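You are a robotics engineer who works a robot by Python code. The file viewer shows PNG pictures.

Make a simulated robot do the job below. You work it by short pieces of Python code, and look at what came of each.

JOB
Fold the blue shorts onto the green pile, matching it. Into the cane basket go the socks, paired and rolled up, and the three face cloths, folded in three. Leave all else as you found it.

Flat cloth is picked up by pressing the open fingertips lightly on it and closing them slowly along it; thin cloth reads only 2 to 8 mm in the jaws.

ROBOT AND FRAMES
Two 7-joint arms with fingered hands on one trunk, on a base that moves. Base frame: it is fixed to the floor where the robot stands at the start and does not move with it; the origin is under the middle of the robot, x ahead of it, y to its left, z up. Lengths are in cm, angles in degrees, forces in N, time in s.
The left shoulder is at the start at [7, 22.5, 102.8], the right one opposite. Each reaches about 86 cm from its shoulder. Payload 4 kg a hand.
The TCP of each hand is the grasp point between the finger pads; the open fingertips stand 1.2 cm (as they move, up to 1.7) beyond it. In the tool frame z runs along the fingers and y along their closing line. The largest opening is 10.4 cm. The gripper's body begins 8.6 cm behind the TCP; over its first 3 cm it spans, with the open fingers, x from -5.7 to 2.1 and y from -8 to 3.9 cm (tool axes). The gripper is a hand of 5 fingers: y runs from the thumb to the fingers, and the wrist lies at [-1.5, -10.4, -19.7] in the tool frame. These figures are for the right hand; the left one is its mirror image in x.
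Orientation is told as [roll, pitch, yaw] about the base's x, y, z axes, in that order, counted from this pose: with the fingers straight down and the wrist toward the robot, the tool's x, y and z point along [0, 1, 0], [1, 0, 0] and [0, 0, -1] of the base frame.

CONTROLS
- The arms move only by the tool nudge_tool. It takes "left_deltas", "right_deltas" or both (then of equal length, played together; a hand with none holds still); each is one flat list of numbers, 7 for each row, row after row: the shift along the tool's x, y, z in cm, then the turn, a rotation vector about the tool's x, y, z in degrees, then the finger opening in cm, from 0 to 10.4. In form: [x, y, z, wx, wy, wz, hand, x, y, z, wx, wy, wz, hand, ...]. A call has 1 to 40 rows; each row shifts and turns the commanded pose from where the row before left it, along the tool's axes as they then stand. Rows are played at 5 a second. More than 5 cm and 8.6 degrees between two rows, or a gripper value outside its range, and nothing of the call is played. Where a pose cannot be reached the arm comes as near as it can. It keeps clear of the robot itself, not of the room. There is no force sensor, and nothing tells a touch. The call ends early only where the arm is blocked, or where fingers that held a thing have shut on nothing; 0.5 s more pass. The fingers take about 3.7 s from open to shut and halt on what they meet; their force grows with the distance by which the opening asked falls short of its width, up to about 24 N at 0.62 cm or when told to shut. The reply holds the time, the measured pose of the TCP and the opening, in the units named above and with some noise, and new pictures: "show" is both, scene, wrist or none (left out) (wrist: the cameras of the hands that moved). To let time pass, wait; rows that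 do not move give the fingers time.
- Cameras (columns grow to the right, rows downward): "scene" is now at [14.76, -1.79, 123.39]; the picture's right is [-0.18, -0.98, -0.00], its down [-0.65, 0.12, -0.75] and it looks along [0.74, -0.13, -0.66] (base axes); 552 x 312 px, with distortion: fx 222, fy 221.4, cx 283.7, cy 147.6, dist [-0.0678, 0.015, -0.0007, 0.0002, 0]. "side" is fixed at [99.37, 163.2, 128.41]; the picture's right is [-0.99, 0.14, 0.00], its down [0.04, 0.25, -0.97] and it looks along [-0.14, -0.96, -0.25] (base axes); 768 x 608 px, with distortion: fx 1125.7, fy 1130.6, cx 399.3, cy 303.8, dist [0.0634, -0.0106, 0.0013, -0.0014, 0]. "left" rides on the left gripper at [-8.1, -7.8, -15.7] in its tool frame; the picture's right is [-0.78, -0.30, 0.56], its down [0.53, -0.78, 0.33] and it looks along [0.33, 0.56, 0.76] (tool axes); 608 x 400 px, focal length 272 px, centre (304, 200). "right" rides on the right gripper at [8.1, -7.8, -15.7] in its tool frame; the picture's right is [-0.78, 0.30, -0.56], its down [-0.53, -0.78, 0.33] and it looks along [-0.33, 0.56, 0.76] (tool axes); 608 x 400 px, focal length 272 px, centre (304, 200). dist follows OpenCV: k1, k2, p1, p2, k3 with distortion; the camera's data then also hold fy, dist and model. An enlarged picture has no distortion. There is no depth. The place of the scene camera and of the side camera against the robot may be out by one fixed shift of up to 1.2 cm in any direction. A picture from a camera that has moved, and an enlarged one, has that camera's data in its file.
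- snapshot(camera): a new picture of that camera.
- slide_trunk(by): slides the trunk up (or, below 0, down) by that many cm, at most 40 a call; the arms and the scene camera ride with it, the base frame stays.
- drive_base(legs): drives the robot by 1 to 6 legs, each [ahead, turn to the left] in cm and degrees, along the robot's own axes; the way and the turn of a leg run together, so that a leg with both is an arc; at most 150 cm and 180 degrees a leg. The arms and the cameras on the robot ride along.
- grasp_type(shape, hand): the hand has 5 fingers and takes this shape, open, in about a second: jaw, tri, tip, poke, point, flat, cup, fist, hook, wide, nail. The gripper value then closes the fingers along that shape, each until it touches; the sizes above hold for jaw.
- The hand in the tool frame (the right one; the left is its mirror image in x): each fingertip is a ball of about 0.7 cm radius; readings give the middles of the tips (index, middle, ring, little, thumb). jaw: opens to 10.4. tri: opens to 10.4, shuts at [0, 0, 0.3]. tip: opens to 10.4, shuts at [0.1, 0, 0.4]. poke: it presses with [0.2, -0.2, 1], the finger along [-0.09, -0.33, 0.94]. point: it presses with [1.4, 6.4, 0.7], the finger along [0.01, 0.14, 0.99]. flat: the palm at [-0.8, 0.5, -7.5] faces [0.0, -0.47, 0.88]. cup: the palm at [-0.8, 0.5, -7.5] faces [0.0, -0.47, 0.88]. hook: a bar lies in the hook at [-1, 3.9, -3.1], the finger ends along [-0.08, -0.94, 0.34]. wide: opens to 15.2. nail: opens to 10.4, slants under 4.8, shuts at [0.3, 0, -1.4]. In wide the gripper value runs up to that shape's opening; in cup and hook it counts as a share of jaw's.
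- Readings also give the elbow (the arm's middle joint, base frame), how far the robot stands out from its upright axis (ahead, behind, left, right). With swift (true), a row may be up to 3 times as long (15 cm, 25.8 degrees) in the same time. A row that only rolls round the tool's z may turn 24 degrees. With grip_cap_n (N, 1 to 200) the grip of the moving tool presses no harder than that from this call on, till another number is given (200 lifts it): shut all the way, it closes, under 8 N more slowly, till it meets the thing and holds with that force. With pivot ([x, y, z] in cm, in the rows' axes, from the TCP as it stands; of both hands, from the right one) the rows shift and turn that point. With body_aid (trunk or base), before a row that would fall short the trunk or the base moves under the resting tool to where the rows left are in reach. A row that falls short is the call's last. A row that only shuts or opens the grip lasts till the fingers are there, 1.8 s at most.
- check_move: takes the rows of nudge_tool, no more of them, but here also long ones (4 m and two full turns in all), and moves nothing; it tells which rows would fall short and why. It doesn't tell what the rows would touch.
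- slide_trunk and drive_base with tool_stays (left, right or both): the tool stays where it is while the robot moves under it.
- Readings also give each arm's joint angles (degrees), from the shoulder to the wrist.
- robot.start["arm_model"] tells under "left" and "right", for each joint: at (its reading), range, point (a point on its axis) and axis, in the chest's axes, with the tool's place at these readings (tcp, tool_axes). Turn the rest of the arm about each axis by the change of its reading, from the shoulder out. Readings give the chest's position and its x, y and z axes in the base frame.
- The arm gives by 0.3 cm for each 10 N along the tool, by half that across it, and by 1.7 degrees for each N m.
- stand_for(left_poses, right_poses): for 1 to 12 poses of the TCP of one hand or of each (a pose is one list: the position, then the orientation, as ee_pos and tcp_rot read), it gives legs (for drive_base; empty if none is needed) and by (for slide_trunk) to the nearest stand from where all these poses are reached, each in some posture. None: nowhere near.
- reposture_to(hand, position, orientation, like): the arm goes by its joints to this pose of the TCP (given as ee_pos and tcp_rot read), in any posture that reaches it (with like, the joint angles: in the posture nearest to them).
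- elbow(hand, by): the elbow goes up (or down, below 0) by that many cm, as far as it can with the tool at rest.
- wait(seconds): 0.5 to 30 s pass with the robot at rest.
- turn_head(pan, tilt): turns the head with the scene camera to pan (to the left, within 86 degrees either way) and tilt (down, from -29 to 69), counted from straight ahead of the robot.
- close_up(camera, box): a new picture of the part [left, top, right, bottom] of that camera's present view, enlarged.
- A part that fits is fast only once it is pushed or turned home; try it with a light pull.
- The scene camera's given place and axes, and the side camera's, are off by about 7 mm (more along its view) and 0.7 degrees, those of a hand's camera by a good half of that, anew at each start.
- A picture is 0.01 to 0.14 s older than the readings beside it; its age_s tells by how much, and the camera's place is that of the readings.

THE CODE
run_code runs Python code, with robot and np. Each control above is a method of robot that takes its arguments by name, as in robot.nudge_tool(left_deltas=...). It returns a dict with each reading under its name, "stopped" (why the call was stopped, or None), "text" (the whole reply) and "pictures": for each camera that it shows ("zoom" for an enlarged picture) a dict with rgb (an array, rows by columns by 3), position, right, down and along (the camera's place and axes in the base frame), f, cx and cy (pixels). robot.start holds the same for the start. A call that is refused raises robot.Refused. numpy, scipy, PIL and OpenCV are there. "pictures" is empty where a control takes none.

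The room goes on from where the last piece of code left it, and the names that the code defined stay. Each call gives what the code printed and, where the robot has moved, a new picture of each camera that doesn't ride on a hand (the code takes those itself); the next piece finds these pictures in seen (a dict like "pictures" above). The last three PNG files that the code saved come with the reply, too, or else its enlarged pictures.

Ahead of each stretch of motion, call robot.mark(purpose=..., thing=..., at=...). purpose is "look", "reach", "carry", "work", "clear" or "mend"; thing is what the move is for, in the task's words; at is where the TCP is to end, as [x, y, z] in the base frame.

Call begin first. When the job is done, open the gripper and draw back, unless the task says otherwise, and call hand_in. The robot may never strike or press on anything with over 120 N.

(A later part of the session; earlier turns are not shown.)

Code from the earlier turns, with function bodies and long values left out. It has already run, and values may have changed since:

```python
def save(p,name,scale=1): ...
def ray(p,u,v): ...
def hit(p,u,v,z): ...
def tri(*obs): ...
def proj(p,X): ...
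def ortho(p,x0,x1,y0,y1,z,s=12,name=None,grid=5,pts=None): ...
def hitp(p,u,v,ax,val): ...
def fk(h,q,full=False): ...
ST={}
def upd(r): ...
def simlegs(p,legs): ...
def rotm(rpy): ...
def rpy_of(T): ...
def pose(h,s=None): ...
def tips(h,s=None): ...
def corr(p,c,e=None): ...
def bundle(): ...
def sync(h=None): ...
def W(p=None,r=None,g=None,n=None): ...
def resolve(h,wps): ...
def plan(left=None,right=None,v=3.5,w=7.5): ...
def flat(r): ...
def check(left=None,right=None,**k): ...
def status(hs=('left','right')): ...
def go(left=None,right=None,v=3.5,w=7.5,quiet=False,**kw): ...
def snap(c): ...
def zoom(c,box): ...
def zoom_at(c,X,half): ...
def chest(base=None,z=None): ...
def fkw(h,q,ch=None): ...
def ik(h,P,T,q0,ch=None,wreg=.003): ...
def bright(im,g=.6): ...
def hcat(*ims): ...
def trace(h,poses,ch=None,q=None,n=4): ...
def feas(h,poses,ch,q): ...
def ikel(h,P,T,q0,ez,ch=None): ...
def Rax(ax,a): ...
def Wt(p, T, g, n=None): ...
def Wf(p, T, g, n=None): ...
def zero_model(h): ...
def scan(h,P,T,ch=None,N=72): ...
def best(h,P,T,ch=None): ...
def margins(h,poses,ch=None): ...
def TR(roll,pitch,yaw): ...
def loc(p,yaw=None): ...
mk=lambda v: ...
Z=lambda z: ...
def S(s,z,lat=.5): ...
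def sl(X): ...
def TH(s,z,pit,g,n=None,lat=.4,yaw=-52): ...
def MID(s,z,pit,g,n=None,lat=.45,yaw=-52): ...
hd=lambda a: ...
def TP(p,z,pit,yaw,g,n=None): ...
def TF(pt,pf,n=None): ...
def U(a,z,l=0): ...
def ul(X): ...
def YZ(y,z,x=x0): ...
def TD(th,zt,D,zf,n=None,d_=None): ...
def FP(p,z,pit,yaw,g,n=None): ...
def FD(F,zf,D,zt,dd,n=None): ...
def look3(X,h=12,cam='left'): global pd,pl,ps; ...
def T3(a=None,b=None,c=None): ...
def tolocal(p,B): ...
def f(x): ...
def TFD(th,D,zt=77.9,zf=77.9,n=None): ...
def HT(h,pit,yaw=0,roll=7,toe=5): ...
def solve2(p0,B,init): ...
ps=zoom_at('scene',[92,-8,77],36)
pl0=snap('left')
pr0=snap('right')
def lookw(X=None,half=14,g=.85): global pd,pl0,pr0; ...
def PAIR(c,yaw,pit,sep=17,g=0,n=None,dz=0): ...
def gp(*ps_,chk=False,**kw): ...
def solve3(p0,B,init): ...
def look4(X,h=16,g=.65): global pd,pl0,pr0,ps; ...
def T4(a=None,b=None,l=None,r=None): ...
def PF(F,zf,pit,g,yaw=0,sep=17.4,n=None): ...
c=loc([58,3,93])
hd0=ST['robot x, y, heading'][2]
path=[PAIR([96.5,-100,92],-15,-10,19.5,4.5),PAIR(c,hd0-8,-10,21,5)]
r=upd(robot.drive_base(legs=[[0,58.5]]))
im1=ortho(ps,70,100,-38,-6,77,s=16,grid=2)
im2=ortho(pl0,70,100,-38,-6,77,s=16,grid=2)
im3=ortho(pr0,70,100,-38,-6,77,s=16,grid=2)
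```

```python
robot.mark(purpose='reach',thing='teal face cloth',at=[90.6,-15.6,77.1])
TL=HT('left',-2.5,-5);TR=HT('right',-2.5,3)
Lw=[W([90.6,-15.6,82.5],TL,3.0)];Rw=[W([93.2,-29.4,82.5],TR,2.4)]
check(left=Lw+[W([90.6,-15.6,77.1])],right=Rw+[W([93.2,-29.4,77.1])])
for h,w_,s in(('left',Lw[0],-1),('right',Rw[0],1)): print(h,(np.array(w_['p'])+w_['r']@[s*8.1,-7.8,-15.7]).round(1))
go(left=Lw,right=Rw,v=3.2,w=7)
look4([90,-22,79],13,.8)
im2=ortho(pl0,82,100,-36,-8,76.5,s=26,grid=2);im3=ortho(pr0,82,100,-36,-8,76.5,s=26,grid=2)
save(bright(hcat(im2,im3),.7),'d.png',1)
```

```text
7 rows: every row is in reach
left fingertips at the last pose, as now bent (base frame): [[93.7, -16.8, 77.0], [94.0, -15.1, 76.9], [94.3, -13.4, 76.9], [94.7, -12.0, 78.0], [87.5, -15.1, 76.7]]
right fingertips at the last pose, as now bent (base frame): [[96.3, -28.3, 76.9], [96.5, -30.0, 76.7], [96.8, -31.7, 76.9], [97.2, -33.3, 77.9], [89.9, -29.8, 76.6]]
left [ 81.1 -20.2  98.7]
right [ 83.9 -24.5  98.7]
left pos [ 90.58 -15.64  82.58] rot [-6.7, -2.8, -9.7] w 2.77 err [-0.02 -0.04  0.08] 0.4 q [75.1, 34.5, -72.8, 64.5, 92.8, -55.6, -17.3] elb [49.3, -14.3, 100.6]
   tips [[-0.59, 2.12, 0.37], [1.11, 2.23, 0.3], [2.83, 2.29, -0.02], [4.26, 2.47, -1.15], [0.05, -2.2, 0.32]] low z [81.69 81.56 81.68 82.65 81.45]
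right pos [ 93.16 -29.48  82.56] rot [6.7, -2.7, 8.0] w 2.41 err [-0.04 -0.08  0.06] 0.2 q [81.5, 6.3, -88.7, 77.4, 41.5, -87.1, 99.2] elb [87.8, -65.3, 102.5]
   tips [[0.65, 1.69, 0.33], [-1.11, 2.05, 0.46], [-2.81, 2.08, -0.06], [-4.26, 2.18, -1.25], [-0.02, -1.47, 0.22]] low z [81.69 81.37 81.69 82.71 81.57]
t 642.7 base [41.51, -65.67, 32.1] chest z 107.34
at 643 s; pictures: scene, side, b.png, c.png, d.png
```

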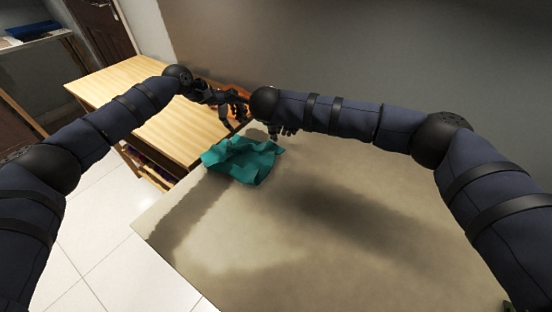

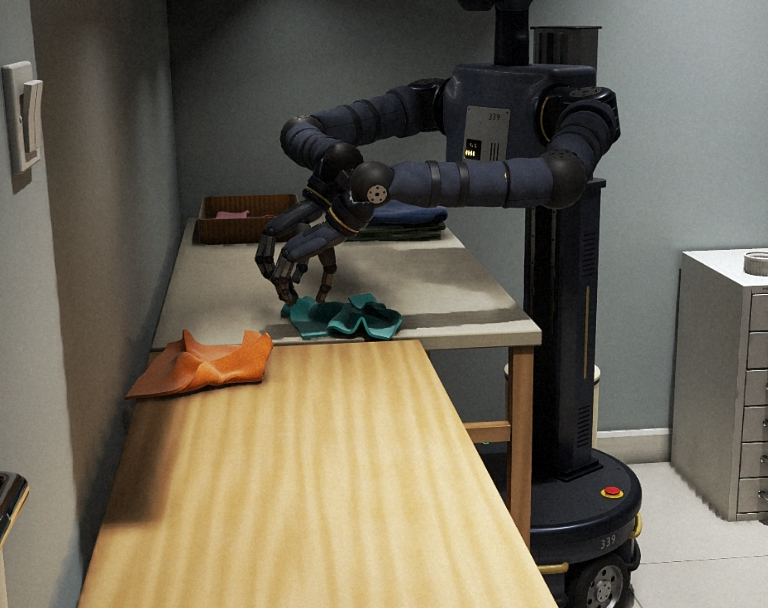

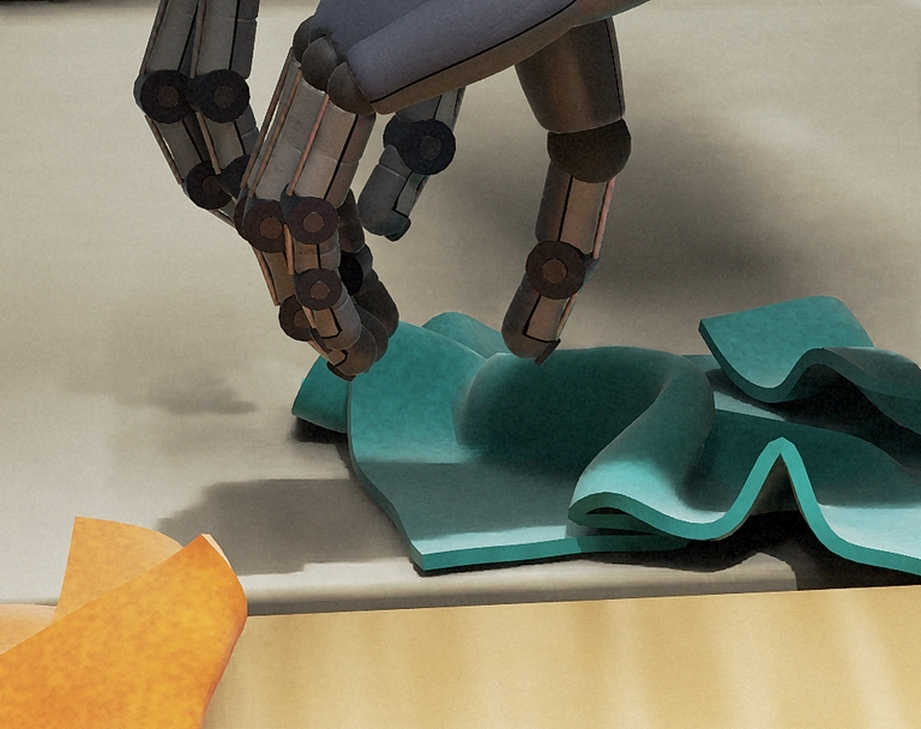

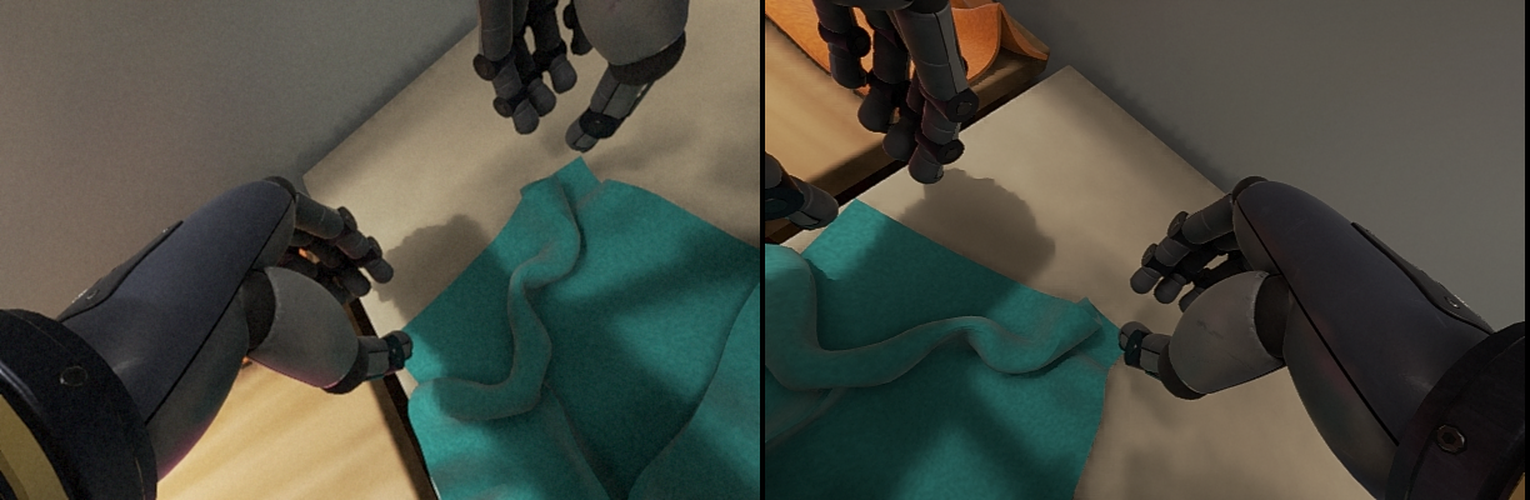

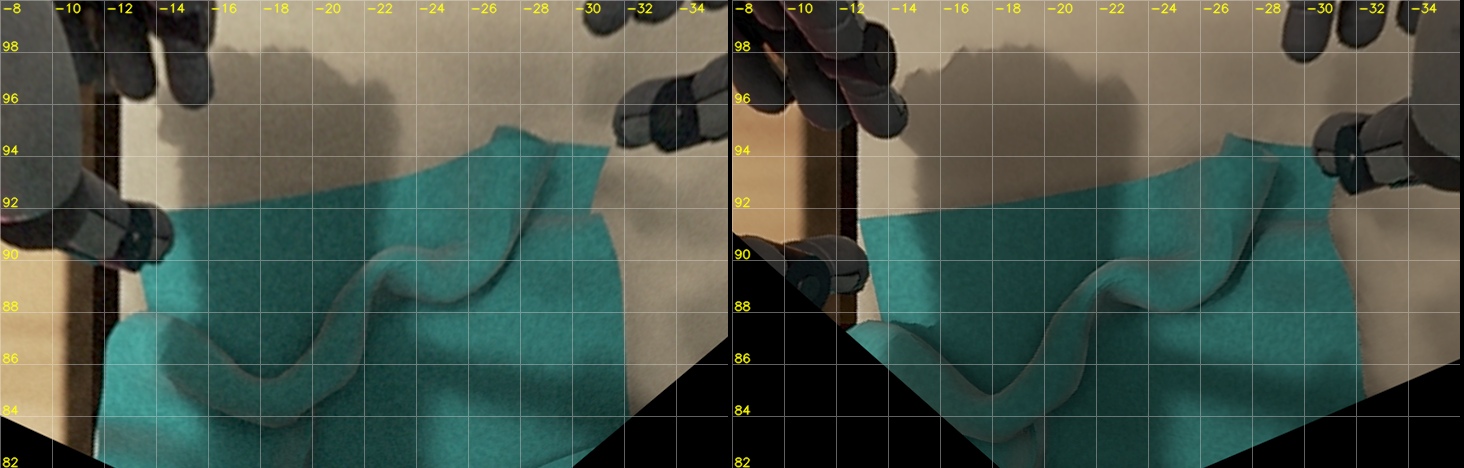

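```python
TL=HT('left',0,-3);TR=HT('right',0,2)
Lw=[W([90.65,-15.3,78.5],TL,2.9,2),W([90.65,-15.3,77.15],TL,2.9,2)];Rw=[W([93.4,-29.5,78.5],TR,2.4,2),W([93.4,-29.5,77.15],TR,2.4,2)]
go(left=Lw,right=Rw)
go(left=[W(g=0,n=6),W(g=0,n=2)],right=[W(g=0,n=6),W(g=0,n=2)],grip_cap_n=12)
look4([91,-22,78],11,.75)
```

```text
left pos [ 90.68 -15.35  77.42] rot [-7.0, -0.2, -8.0] w 2.94 err [ 0.03 -0.05  0.27] 0.2 q [72.6, 31.9, -75.8, 59.5, 92.7, -52.6, -18.3] elb [50.3, -15.2, 99.0]
   tips [[-0.6, 2.18, 0.38], [1.11, 2.23, 0.3], [2.82, 2.25, 0.03], [4.26, 2.47, -1.15], [-0.08, -2.34, 0.36]] low z [76.42 76.29 76.35 77.35 76.36]
right pos [ 93.32 -29.52  77.39] rot [7.4, 0.1, 7.1] w 2.38 err [-0.08 -0.02  0.24] 0.4 q [77.3, 5.9, -90.4, 73.6, 40.6, -82.2, 100.5] elb [87.3, -65.4, 99.9]
   tips [[0.61, 1.94, 0.46], [-1.05, 1.91, 0.31], [-2.81, 2.08, -0.06], [-4.26, 2.18, -1.25], [0.02, -1.92, 0.3]] low z [76.31 76.24 76.38 77.38 76.4 ]
t 644.0 base [41.51, -65.66, 32.1] chest z 107.23
left pos [ 90.66 -15.34  77.28] rot [-7.0, -0.3, -7.9] w 0.82 err [ 0.01 -0.04  0.13] 0.3 q [72.5, 32.0, -75.7, 59.6, 92.6, -52.4, -18.3] elb [50.3, -15.2, 99.0]
   tips [[-0.59, 1.01, 0.39], [1.06, 0.99, 0.27], [2.8, 0.61, 0.12], [4.25, 0.83, -1.24], [-0.11, -0.54, 0.12]] low z [76.27 76.19 76.12 77.3  76.47]
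right pos [ 93.35 -29.44  77.39] rot [7.3, 0.0, 7.0] w 0.69 err [-0.05  0.06  0.24] 0.3 q [77.3, 5.8, -90.4, 73.4, 40.6, -82.2, 100.5] elb [87.3, -65.3, 100.0]
   tips [[0.41, 1.04, 0.42], [-1.14, 1.14, 0.35], [-2.82, 0.69, -0.03], [-4.24, 0.75, -1.21], [0.08, -0.49, 0.1]] low z [76.33 76.2  76.36 77.35 76.6 ]
t 646.5 base [41.51, -65.66, 32.1] chest z 107.22
at 647 s; pictures: scene, side, a.png, b.png, c.png
```

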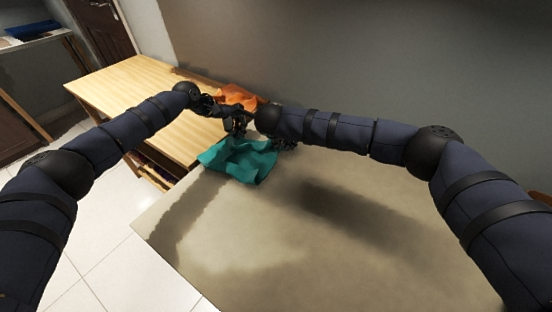

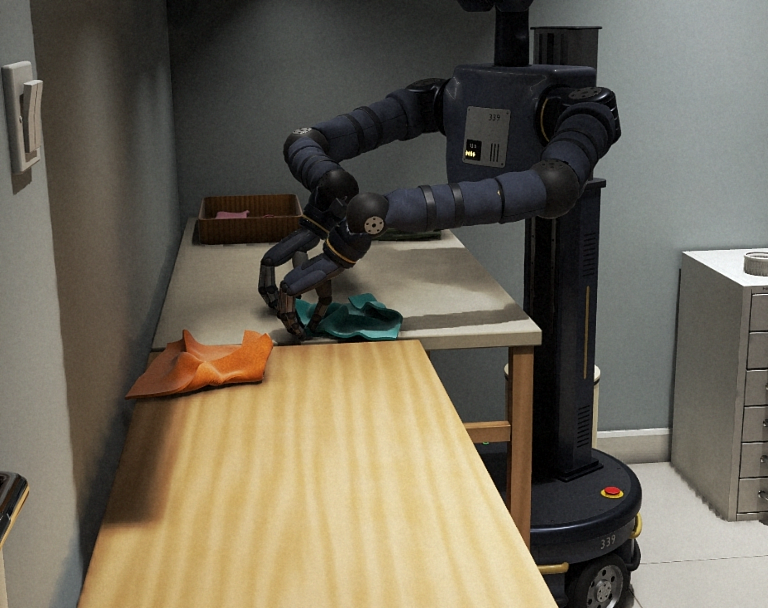

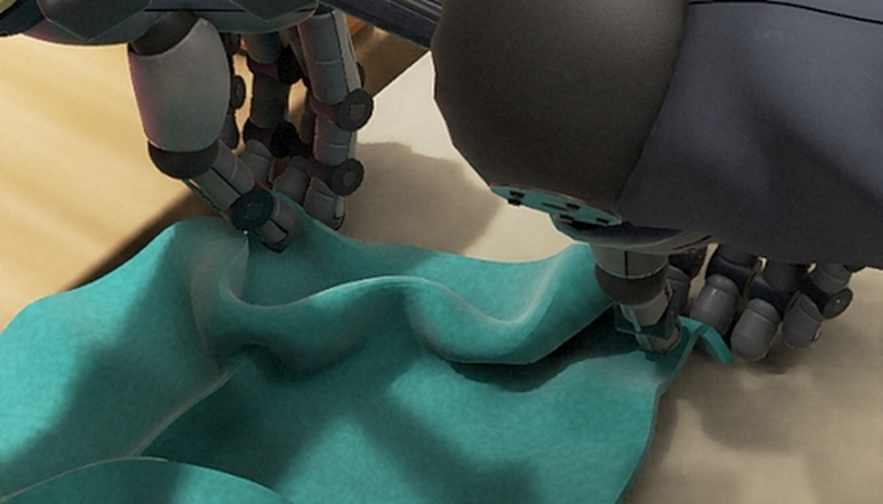

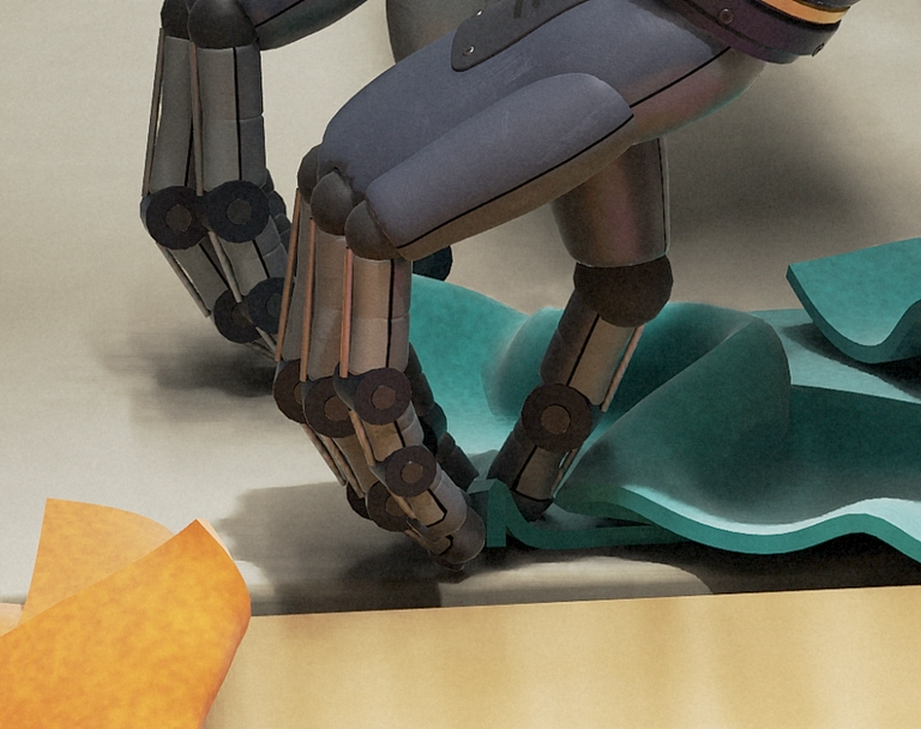

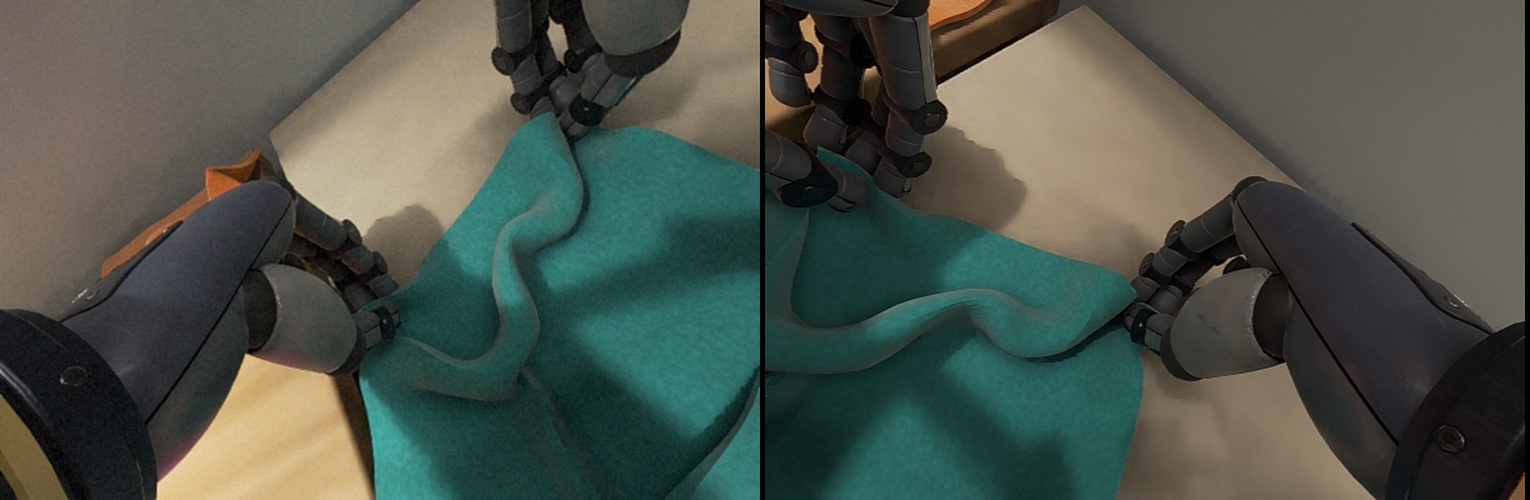

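```python
def PAIR(c,yaw,pit,sep=17,g=0,n=None,dz=0,toe=5,roll=7):
    u=Rax('z',yaw)@np.array([0,1,0.]);c=np.array(c,float)
    return W(c+u*sep/2+[0,0,dz/2],HT('left',pit,yaw,roll,toe),g,n),W(c-u*sep/2-[0,0,dz/2],HT('right',pit,yaw,roll,toe),g,n)
robot.mark(purpose='work',thing='teal face cloth',at=[96,-18,102])
path=[PAIR([92.3,-22.8,81],9,-2,16.5,toe=10,n=3),PAIR([94,-23.8,90],16,-8,19.3,toe=10,n=4),PAIR([98,-25.5,98],25,-13,20.1,toe=10,n=4),PAIR([101.5,-28,102.5],32,-15,20.3,toe=10,n=3)]
more=[PAIR(loc([68,0,95]),32,-15,20.3,toe=10),PAIR(loc([56,0,85]),32,-22,20.3,toe=10),PAIR(loc([48,0,78.5]),32,-30,20.3,toe=10)]
gp(*(path+more),chk=True)
trace('right',[(np.round(p[1]['p'],1),p[1]['r']) for p in path+more]);trace('left',[(np.round(p[0]['p'],1),p[0]['r']) for p in path+more])
gp(*path)
look4([101,-28,90],18,.75)
```

```text
25 rows: every row is in reach
left fingertips at the last pose, as now bent (base frame): [[78.0, -31.8, 78.7], [77.4, -30.2, 78.8], [76.4, -28.7, 78.7], [75.5, -27.5, 79.9], [76.5, -31.8, 78.2]]
right fingertips at the last pose, as now bent (base frame): [[88.0, -47.6, 78.7], [89.1, -48.8, 78.7], [89.9, -50.4, 78.7], [90.6, -51.8, 79.8], [87.2, -48.9, 78.1]]
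right [ 93.6 -30.9  81. ] q [ 81.  13. -90.  83.  42. -78.  91.] err 0.0 elb [ 89. -69. 102.] wr [ 84. -38. 100.]
right [ 96.7 -33.1  90. ] q [ 89.  20. -87.  90.  46. -78.  82.] err 0.0 elb [ 91. -73. 107.] wr [ 87. -42. 108.]
right [102.2 -34.6  98. ] q [ 94.  26. -83.  87.  52. -69.  63.] err 0.0 elb [ 92. -76. 110.] wr [ 92. -46. 115.]
right [106.9 -36.6 102.5] q [ 96.  30. -80.  80.  62. -62.  45.] err 0.0 elb [ 92. -78. 111.] wr [ 98. -49. 119.]
right [104.5 -38.1  95. ] q [ 89.  35. -82.  91.  53. -60.  55.] err 0.0 elb [ 92. -81. 107.] wr [ 95. -50. 111.]
right [ 94.3 -44.5  85. ] q [ 74.  46. -87. 122.  20. -66.  79.] err 0.0 elb [ 91. -88. 101.] wr [ 84. -58.  99.]
right [ 87.6 -48.8  78.5] q [ 58.  49. -94. 132. -12. -73.  90.] err 0.0 elb [ 88. -91.  95.] wr [ 75. -63.  90.]
left [ 91.  -14.7  81. ] q [ 76.  35. -77.  66.  87. -51.  -5.] err 0.0 elb [ 49. -14. 101.] wr [ 80. -11. 100.]
left [ 91.3 -14.5  90. ] q [ 82.  39. -76.  76.  80. -52.  11.] err 0.0 elb [ 47. -13. 104.] wr [ 78. -12. 108.]
left [ 93.8 -16.4  98. ] q [ 90.  36. -76.  80.  69. -57.  30.] err 0.0 elb [ 49. -13. 108.] wr [ 79. -17. 115.]
left [ 96.1 -19.4 102.5] q [ 95.  30. -77.  79.  61. -63.  43.] err 0.0 elb [ 52. -15. 110.] wr [ 81. -22. 119.]
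left [ 93.7 -20.9  95. ] q [ 88.  35. -80.  91.  53. -60.  52.] err 0.0 elb [ 50. -14. 106.] wr [ 79. -24. 111.]
left [ 83.6 -27.3  85. ] q [ 71.  47. -84. 121.  21. -65.  76.] err 0.0 elb [ 42. -12. 100.] wr [ 67. -31.  99.]
left [ 76.8 -31.5  78.5] q [ 55.  50. -91. 132. -12. -70.  88.] err 0.0 elb [ 38. -13.  94.] wr [ 59. -36.  90.]
left pos [ 96.15 -19.49 102.51] rot [-4.2, -14.8, 21.7] w 0.73 err [ 0.03 -0.1   0.01] 0.2 q [95.1, 30.3, -77.2, 79.7, 61.1, -63.2, 43.6] elb [52.0, -15.2, 110.2]
   tips [[-0.59, 1.01, 0.39], [1.09, 1.04, 0.44], [2.77, 0.45, -0.02], [4.17, 0.61, -1.21], [-0.11, -0.54, 0.12]] low z [101.73 101.57 101.75 102.84 101.56]
right pos [106.86 -36.65 102.38] rot [4.2, -15.0, 42.4] w 0.4 err [-0.02 -0.04 -0.12] 0.3 q [96.5, 30.6, -79.8, 80.5, 61.3, -62.4, 45.9] elb [92.1, -78.6, 110.9]
   tips [[0.66, 0.7, 0.34], [-1.07, 0.82, 0.31], [-2.78, 0.39, -0.07], [-4.34, 0.72, -1.24], [0.07, -0.12, -0.07]] low z [101.58 101.52 101.65 102.75 101.72]
t 650.6 base [41.51, -65.66, 32.1] chest z 107.19
at 652 s; pictures: scene, side, a.png, b.png, c.png
```

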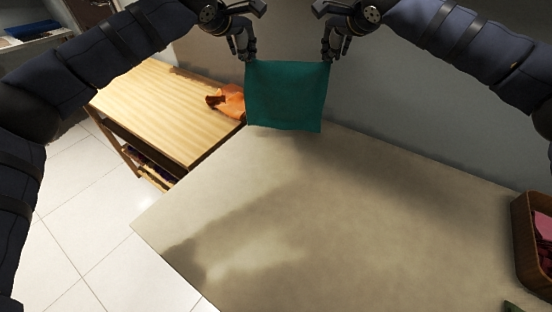

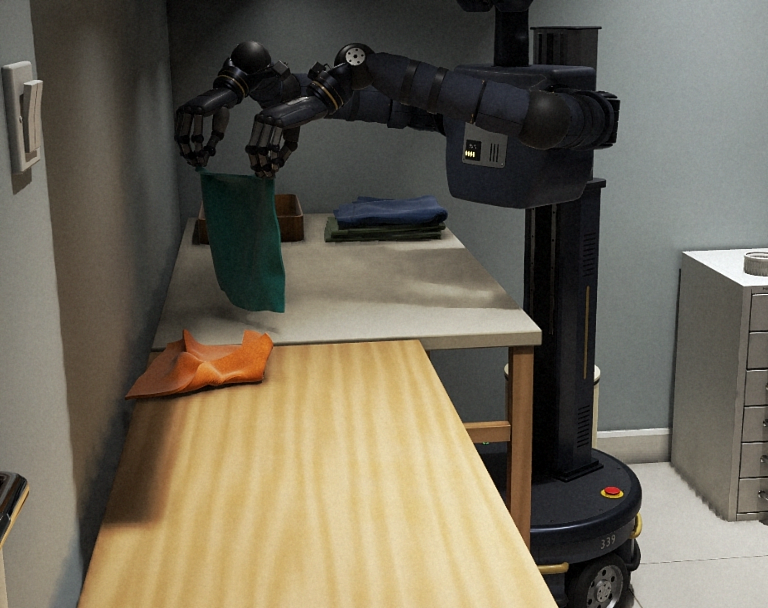

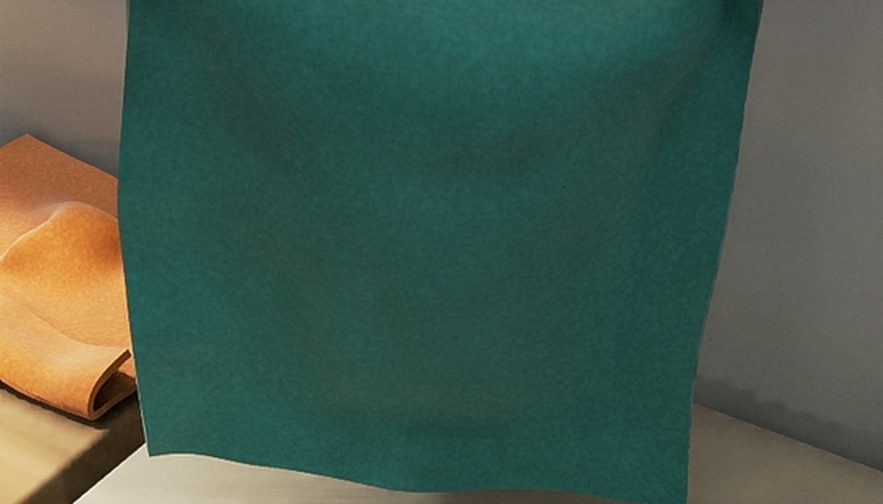

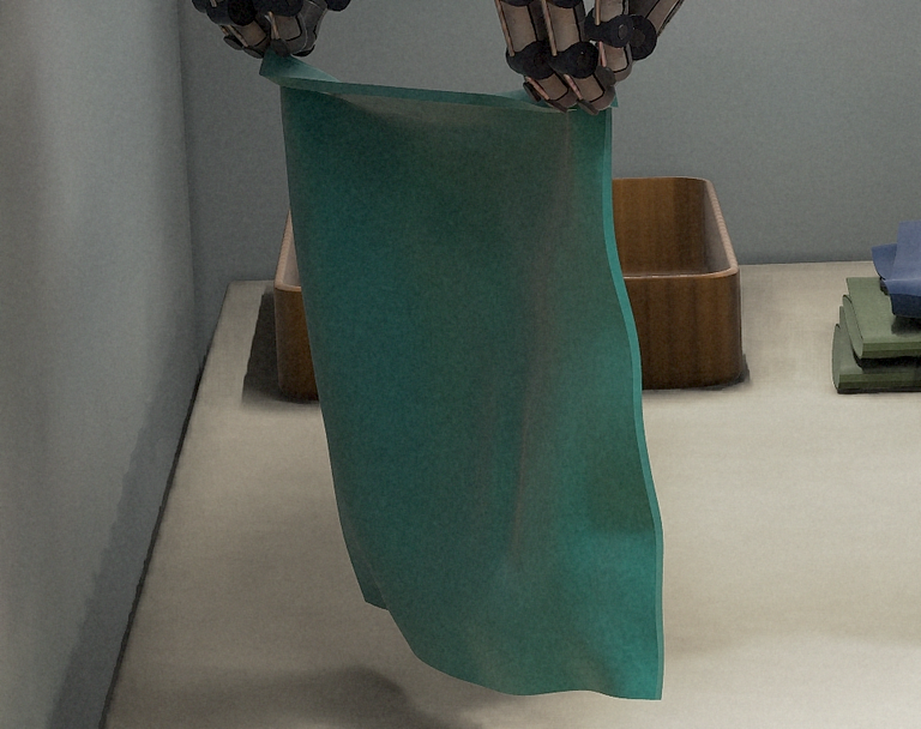

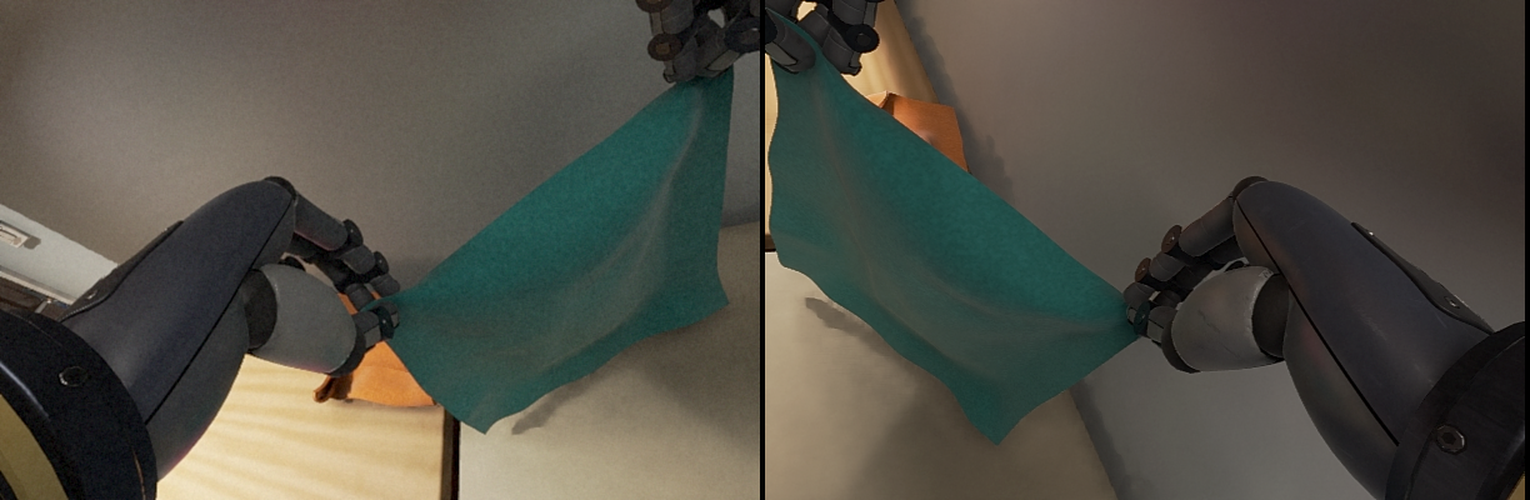

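```python
bl=T4(a=(149,456),b=(659,698),l=(486,432))[0];br=T4(l=(728,301),r=(998,444),b=(366,600))[0]
Bp=ST['robot x, y, heading'];print(bl,br,tolocal(bl,Bp).round(1),tolocal(br,Bp).round(1))
hd0=Bp[2];Lh=102.45-(bl[2]+br[2])/2;print(Lh)
zt=76.2+Lh
path=[PAIR(loc([71.5,0,zt+.3]),hd0,-15,20.3,toe=10,n=2),PAIR(loc([68,0,zt-1.8]),hd0,-15,20.3,toe=10,n=2),PAIR(loc([62,0,zt-6]),hd0,-18,20.3,toe=10,n=3),PAIR(loc([55,0,zt-13]),hd0,-23,20.3,toe=10,n=4),PAIR(loc([50.3,0,81.5]),hd0,-28,20.3,toe=10,n=3),PAIR(loc([48.3,0,78.0]),hd0,-30,20.3,toe=10,n=3)]
gp(*path)
look4(loc([58,0,77]),19,.75)
```

```text
[ 94.36 -16.55  79.43] [105.56 -37.9   78.56] [70.9 13.5 79.4] [ 69.  -10.5  78.6]
23.455
left pos [ 77.07 -31.44  77.98] rot [-1.5, -29.3, 20.9] w 0.56 err [ 0.04 -0.04 -0.02] 0.3 q [56.9, 49.7, -92.9, 131.4, -11.9, -70.5, 89.8] elb [38.6, -13.1, 94.6]
   tips [[-0.59, 1.01, 0.39], [1.11, 1.01, 0.45], [2.82, 0.25, -0.07], [4.14, 0.59, -1.18], [-0.11, -0.54, 0.12]] low z [77.45 77.36 77.4  78.5  76.91]
right pos [ 87.75 -48.66  77.95] rot [1.3, -29.5, 43.6] w 0.0 err [-0.07 -0.07 -0.05] 0.0 q [60.0, 48.6, -96.9, 131.6, -12.3, -72.6, 92.3] elb [88.9, -90.5, 95.3]
   tips [[0.67, 0.73, 0.37], [-1.1, 0.69, 0.41], [-2.79, 0.14, 0.04], [-4.26, 0.36, -1.15], [0.13, -0.11, 0.13]] low z [77.3  77.21 77.23 78.34 77.09]
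t 657.2 base [41.51, -65.66, 32.1] chest z 107.16
at 657 s; pictures: scene, side, a.png, b.png, c.png
```

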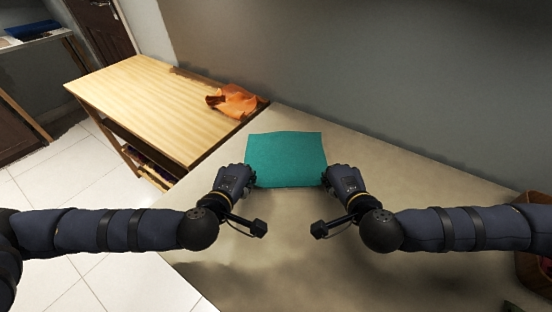

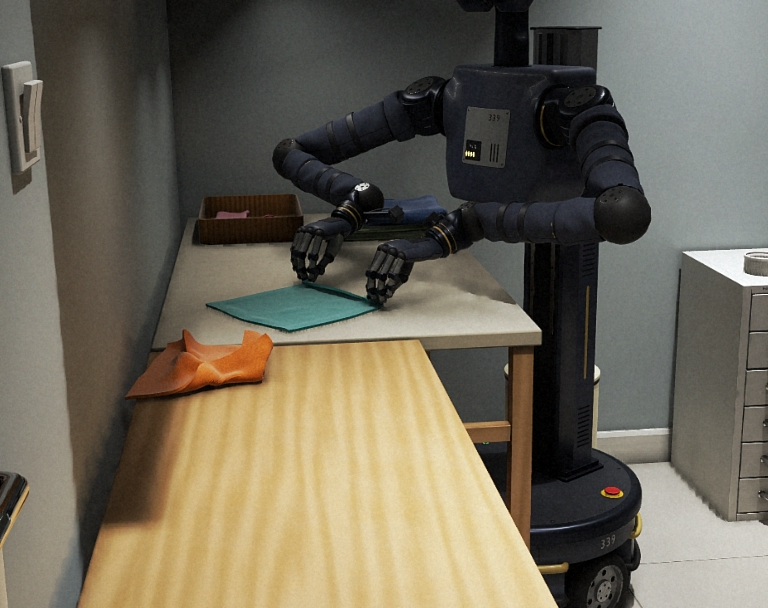

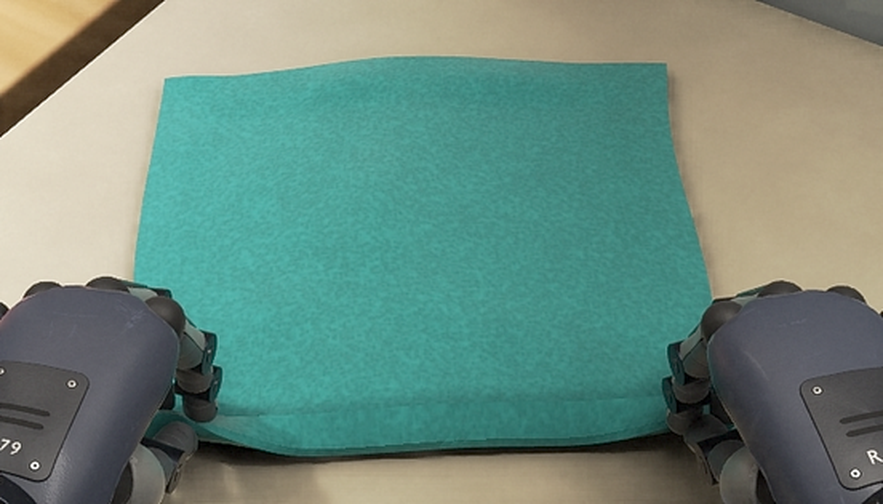

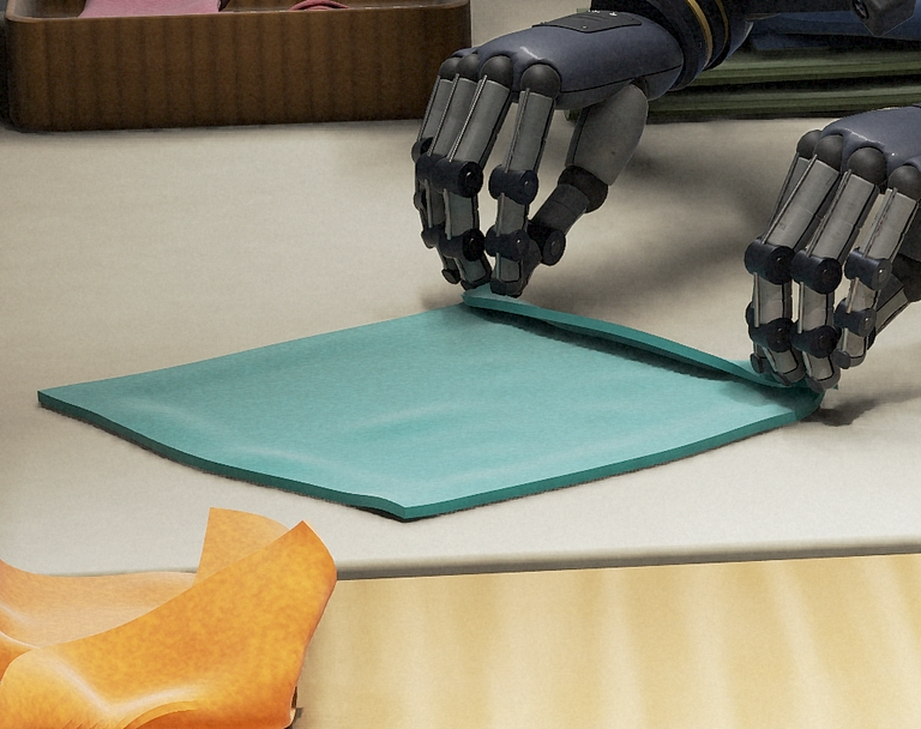

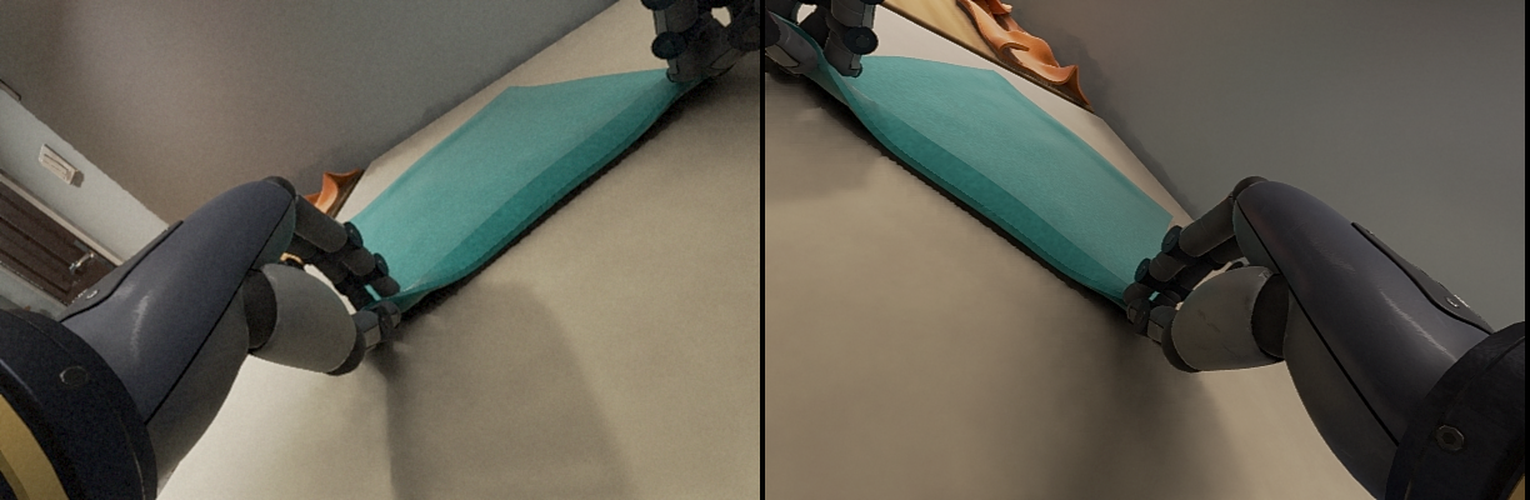

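```python
robot.mark(purpose='clear',thing='teal face cloth',at=[76,-32,81])
path=[PAIR(loc([47.3,0,78.0]),hd0,-30,20.4,0,toe=10,n=1),PAIR(loc([46.3,0,78.9]),hd0,-28,20.4,3.0,toe=10,n=6),PAIR(loc([46.3,0,82]),hd0,-22,20,3.8,toe=9,n=2)]
gp(*path,grip_cap_n=200)
look4(loc([56,0,77]),19,.75)
```

```text
left pos [ 75.46 -32.61  82.03] rot [-3.1, -22.0, 22.3] w 3.76 err [ 0.04 -0.02  0.03] 0.4 q [63.6, 50.2, -88.7, 137.9, 6.4, -76.7, 85.5] elb [39.5, -12.3, 97.3]
   tips [[-0.59, 2.59, 0.45], [1.16, 2.62, 0.45], [2.77, 2.67, -0.02], [4.14, 2.99, -1.12], [0.08, -2.71, 0.32]] low z [81.91 81.84 82.21 83.28 80.01]
right pos [ 86.1  -49.51  81.89] rot [3.2, -21.8, 41.8] w 3.89 err [ 0.05  0.02 -0.11] 0.2 q [66.6, 49.0, -92.1, 137.7, 6.4, -78.1, 88.3] elb [89.9, -89.99, 98.1]
   tips [[0.63, 2.66, 0.42], [-1.15, 2.52, 0.35], [-2.79, 2.57, 0.01], [-4.27, 2.78, -1.25], [0.01, -2.71, 0.18]] low z [81.82 81.74 81.99 83.16 80.02]
t 660.1 base [41.51, -65.66, 32.1] chest z 107.33
at 660 s; pictures: scene, side, a.png, b.png, c.png
```

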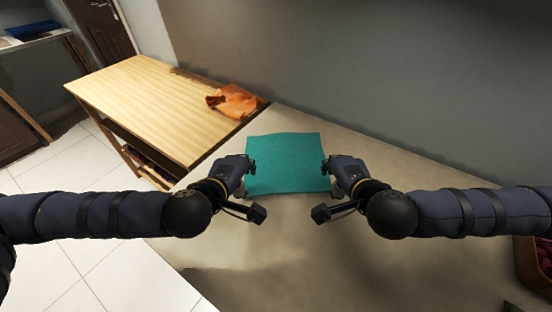

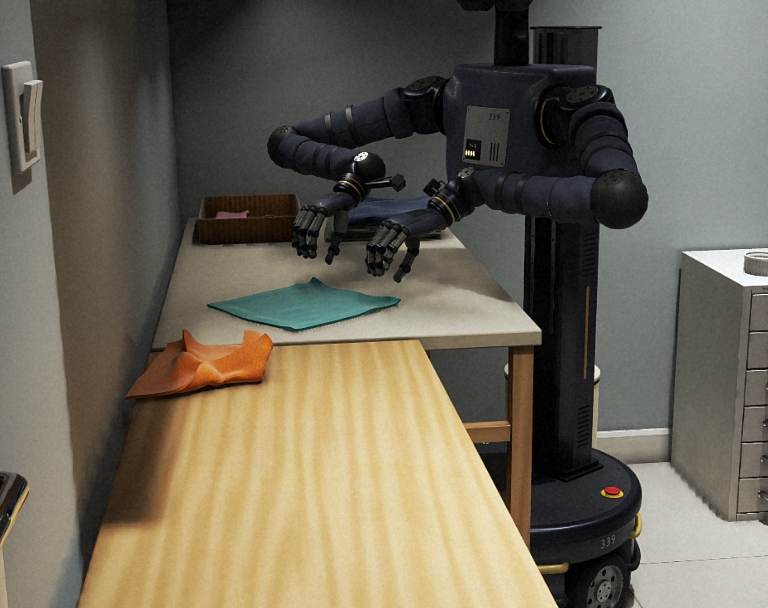

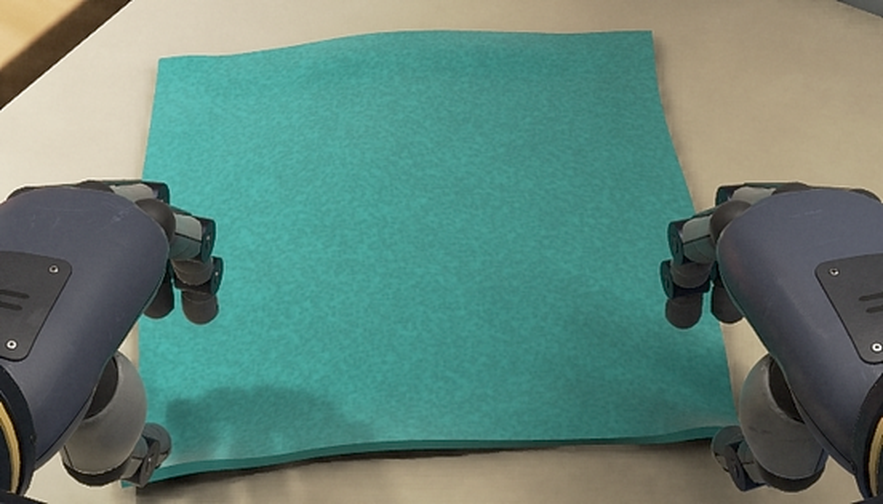

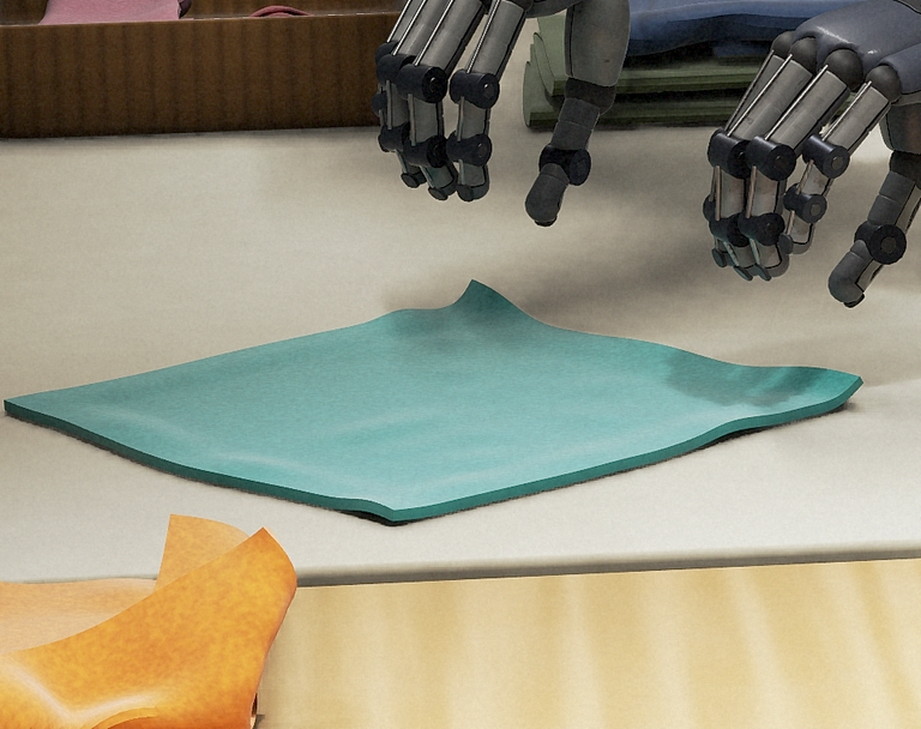

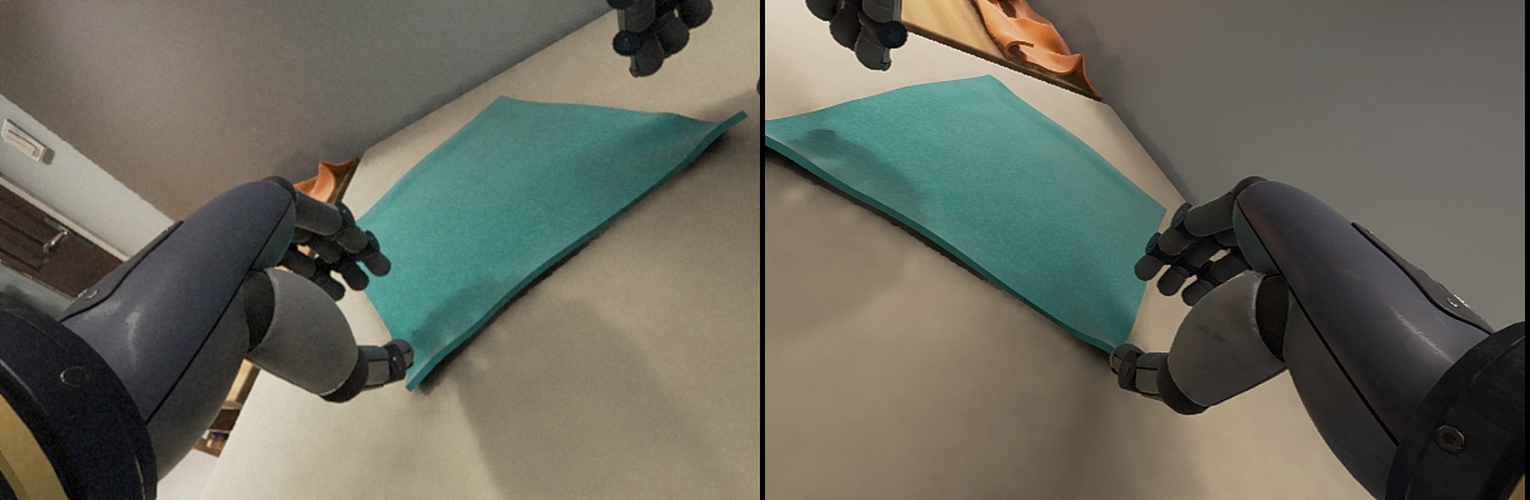

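```python
FL=T4(a=(160,58),b=(398,510),r=(990,75));FR=T4(a=(651,31),b=(5,401),l=(500,97));NL=T4(b=(862,378),l=(407,385));NR=T4(b=(473,280),l=(742,112))
for n_,q in zip(('FL','FR','NL','NR'),(FL,FR,NL,NR)): print(n_,q,tolocal(q[0],Bp).round(2))
print([round(float(np.linalg.norm(a[0]-b[0])),1) for a,b in((FL,FR),(NL,NR),(FL,NL),(FR,NR))])
def ortho_loc(p,x0,x1,y0,y1,z,s=18,grid=2):
    B=ST['robot x, y, heading'];R=Rax('z',-B[2]);q=dict(p)
    q['position']=tolocal(np.array(p['position'],float),B)
    for k in('right','down','along'): q[k]=R@np.array(p[k],float)
    return ortho(q,x0,x1,y0,y1,z,s=s,grid=grid)
ps1=zoom_at('scene',loc([56,0,77]),24)
save(bright(hcat(*[ortho_loc(p,42,74,-16,16,76.5,15) for p in(ps1,pl0,pr0)]),.8),'a.png',1)
```

```text
FL (array([ 92.56, -17.13,  76.36]), [0.02, 0.08, 0.07]) [69.03 13.98 76.36]
FR (array([107.56, -36.62,  76.13]), [0.1, 0.07, 0.13]) [ 71.38 -10.5   76.13]
NL (array([ 73.18, -31.34,  77.04]), [0.2, 0.2]) [45.07 12.24 77.04]
NR (array([ 87.62, -50.4 ,  77.28]), [0.03, 0.03]) [ 47.17 -11.58  77.28]
[24.6, 23.9, 24.0, 24.3]
at 660 s; pictures: a.png
```

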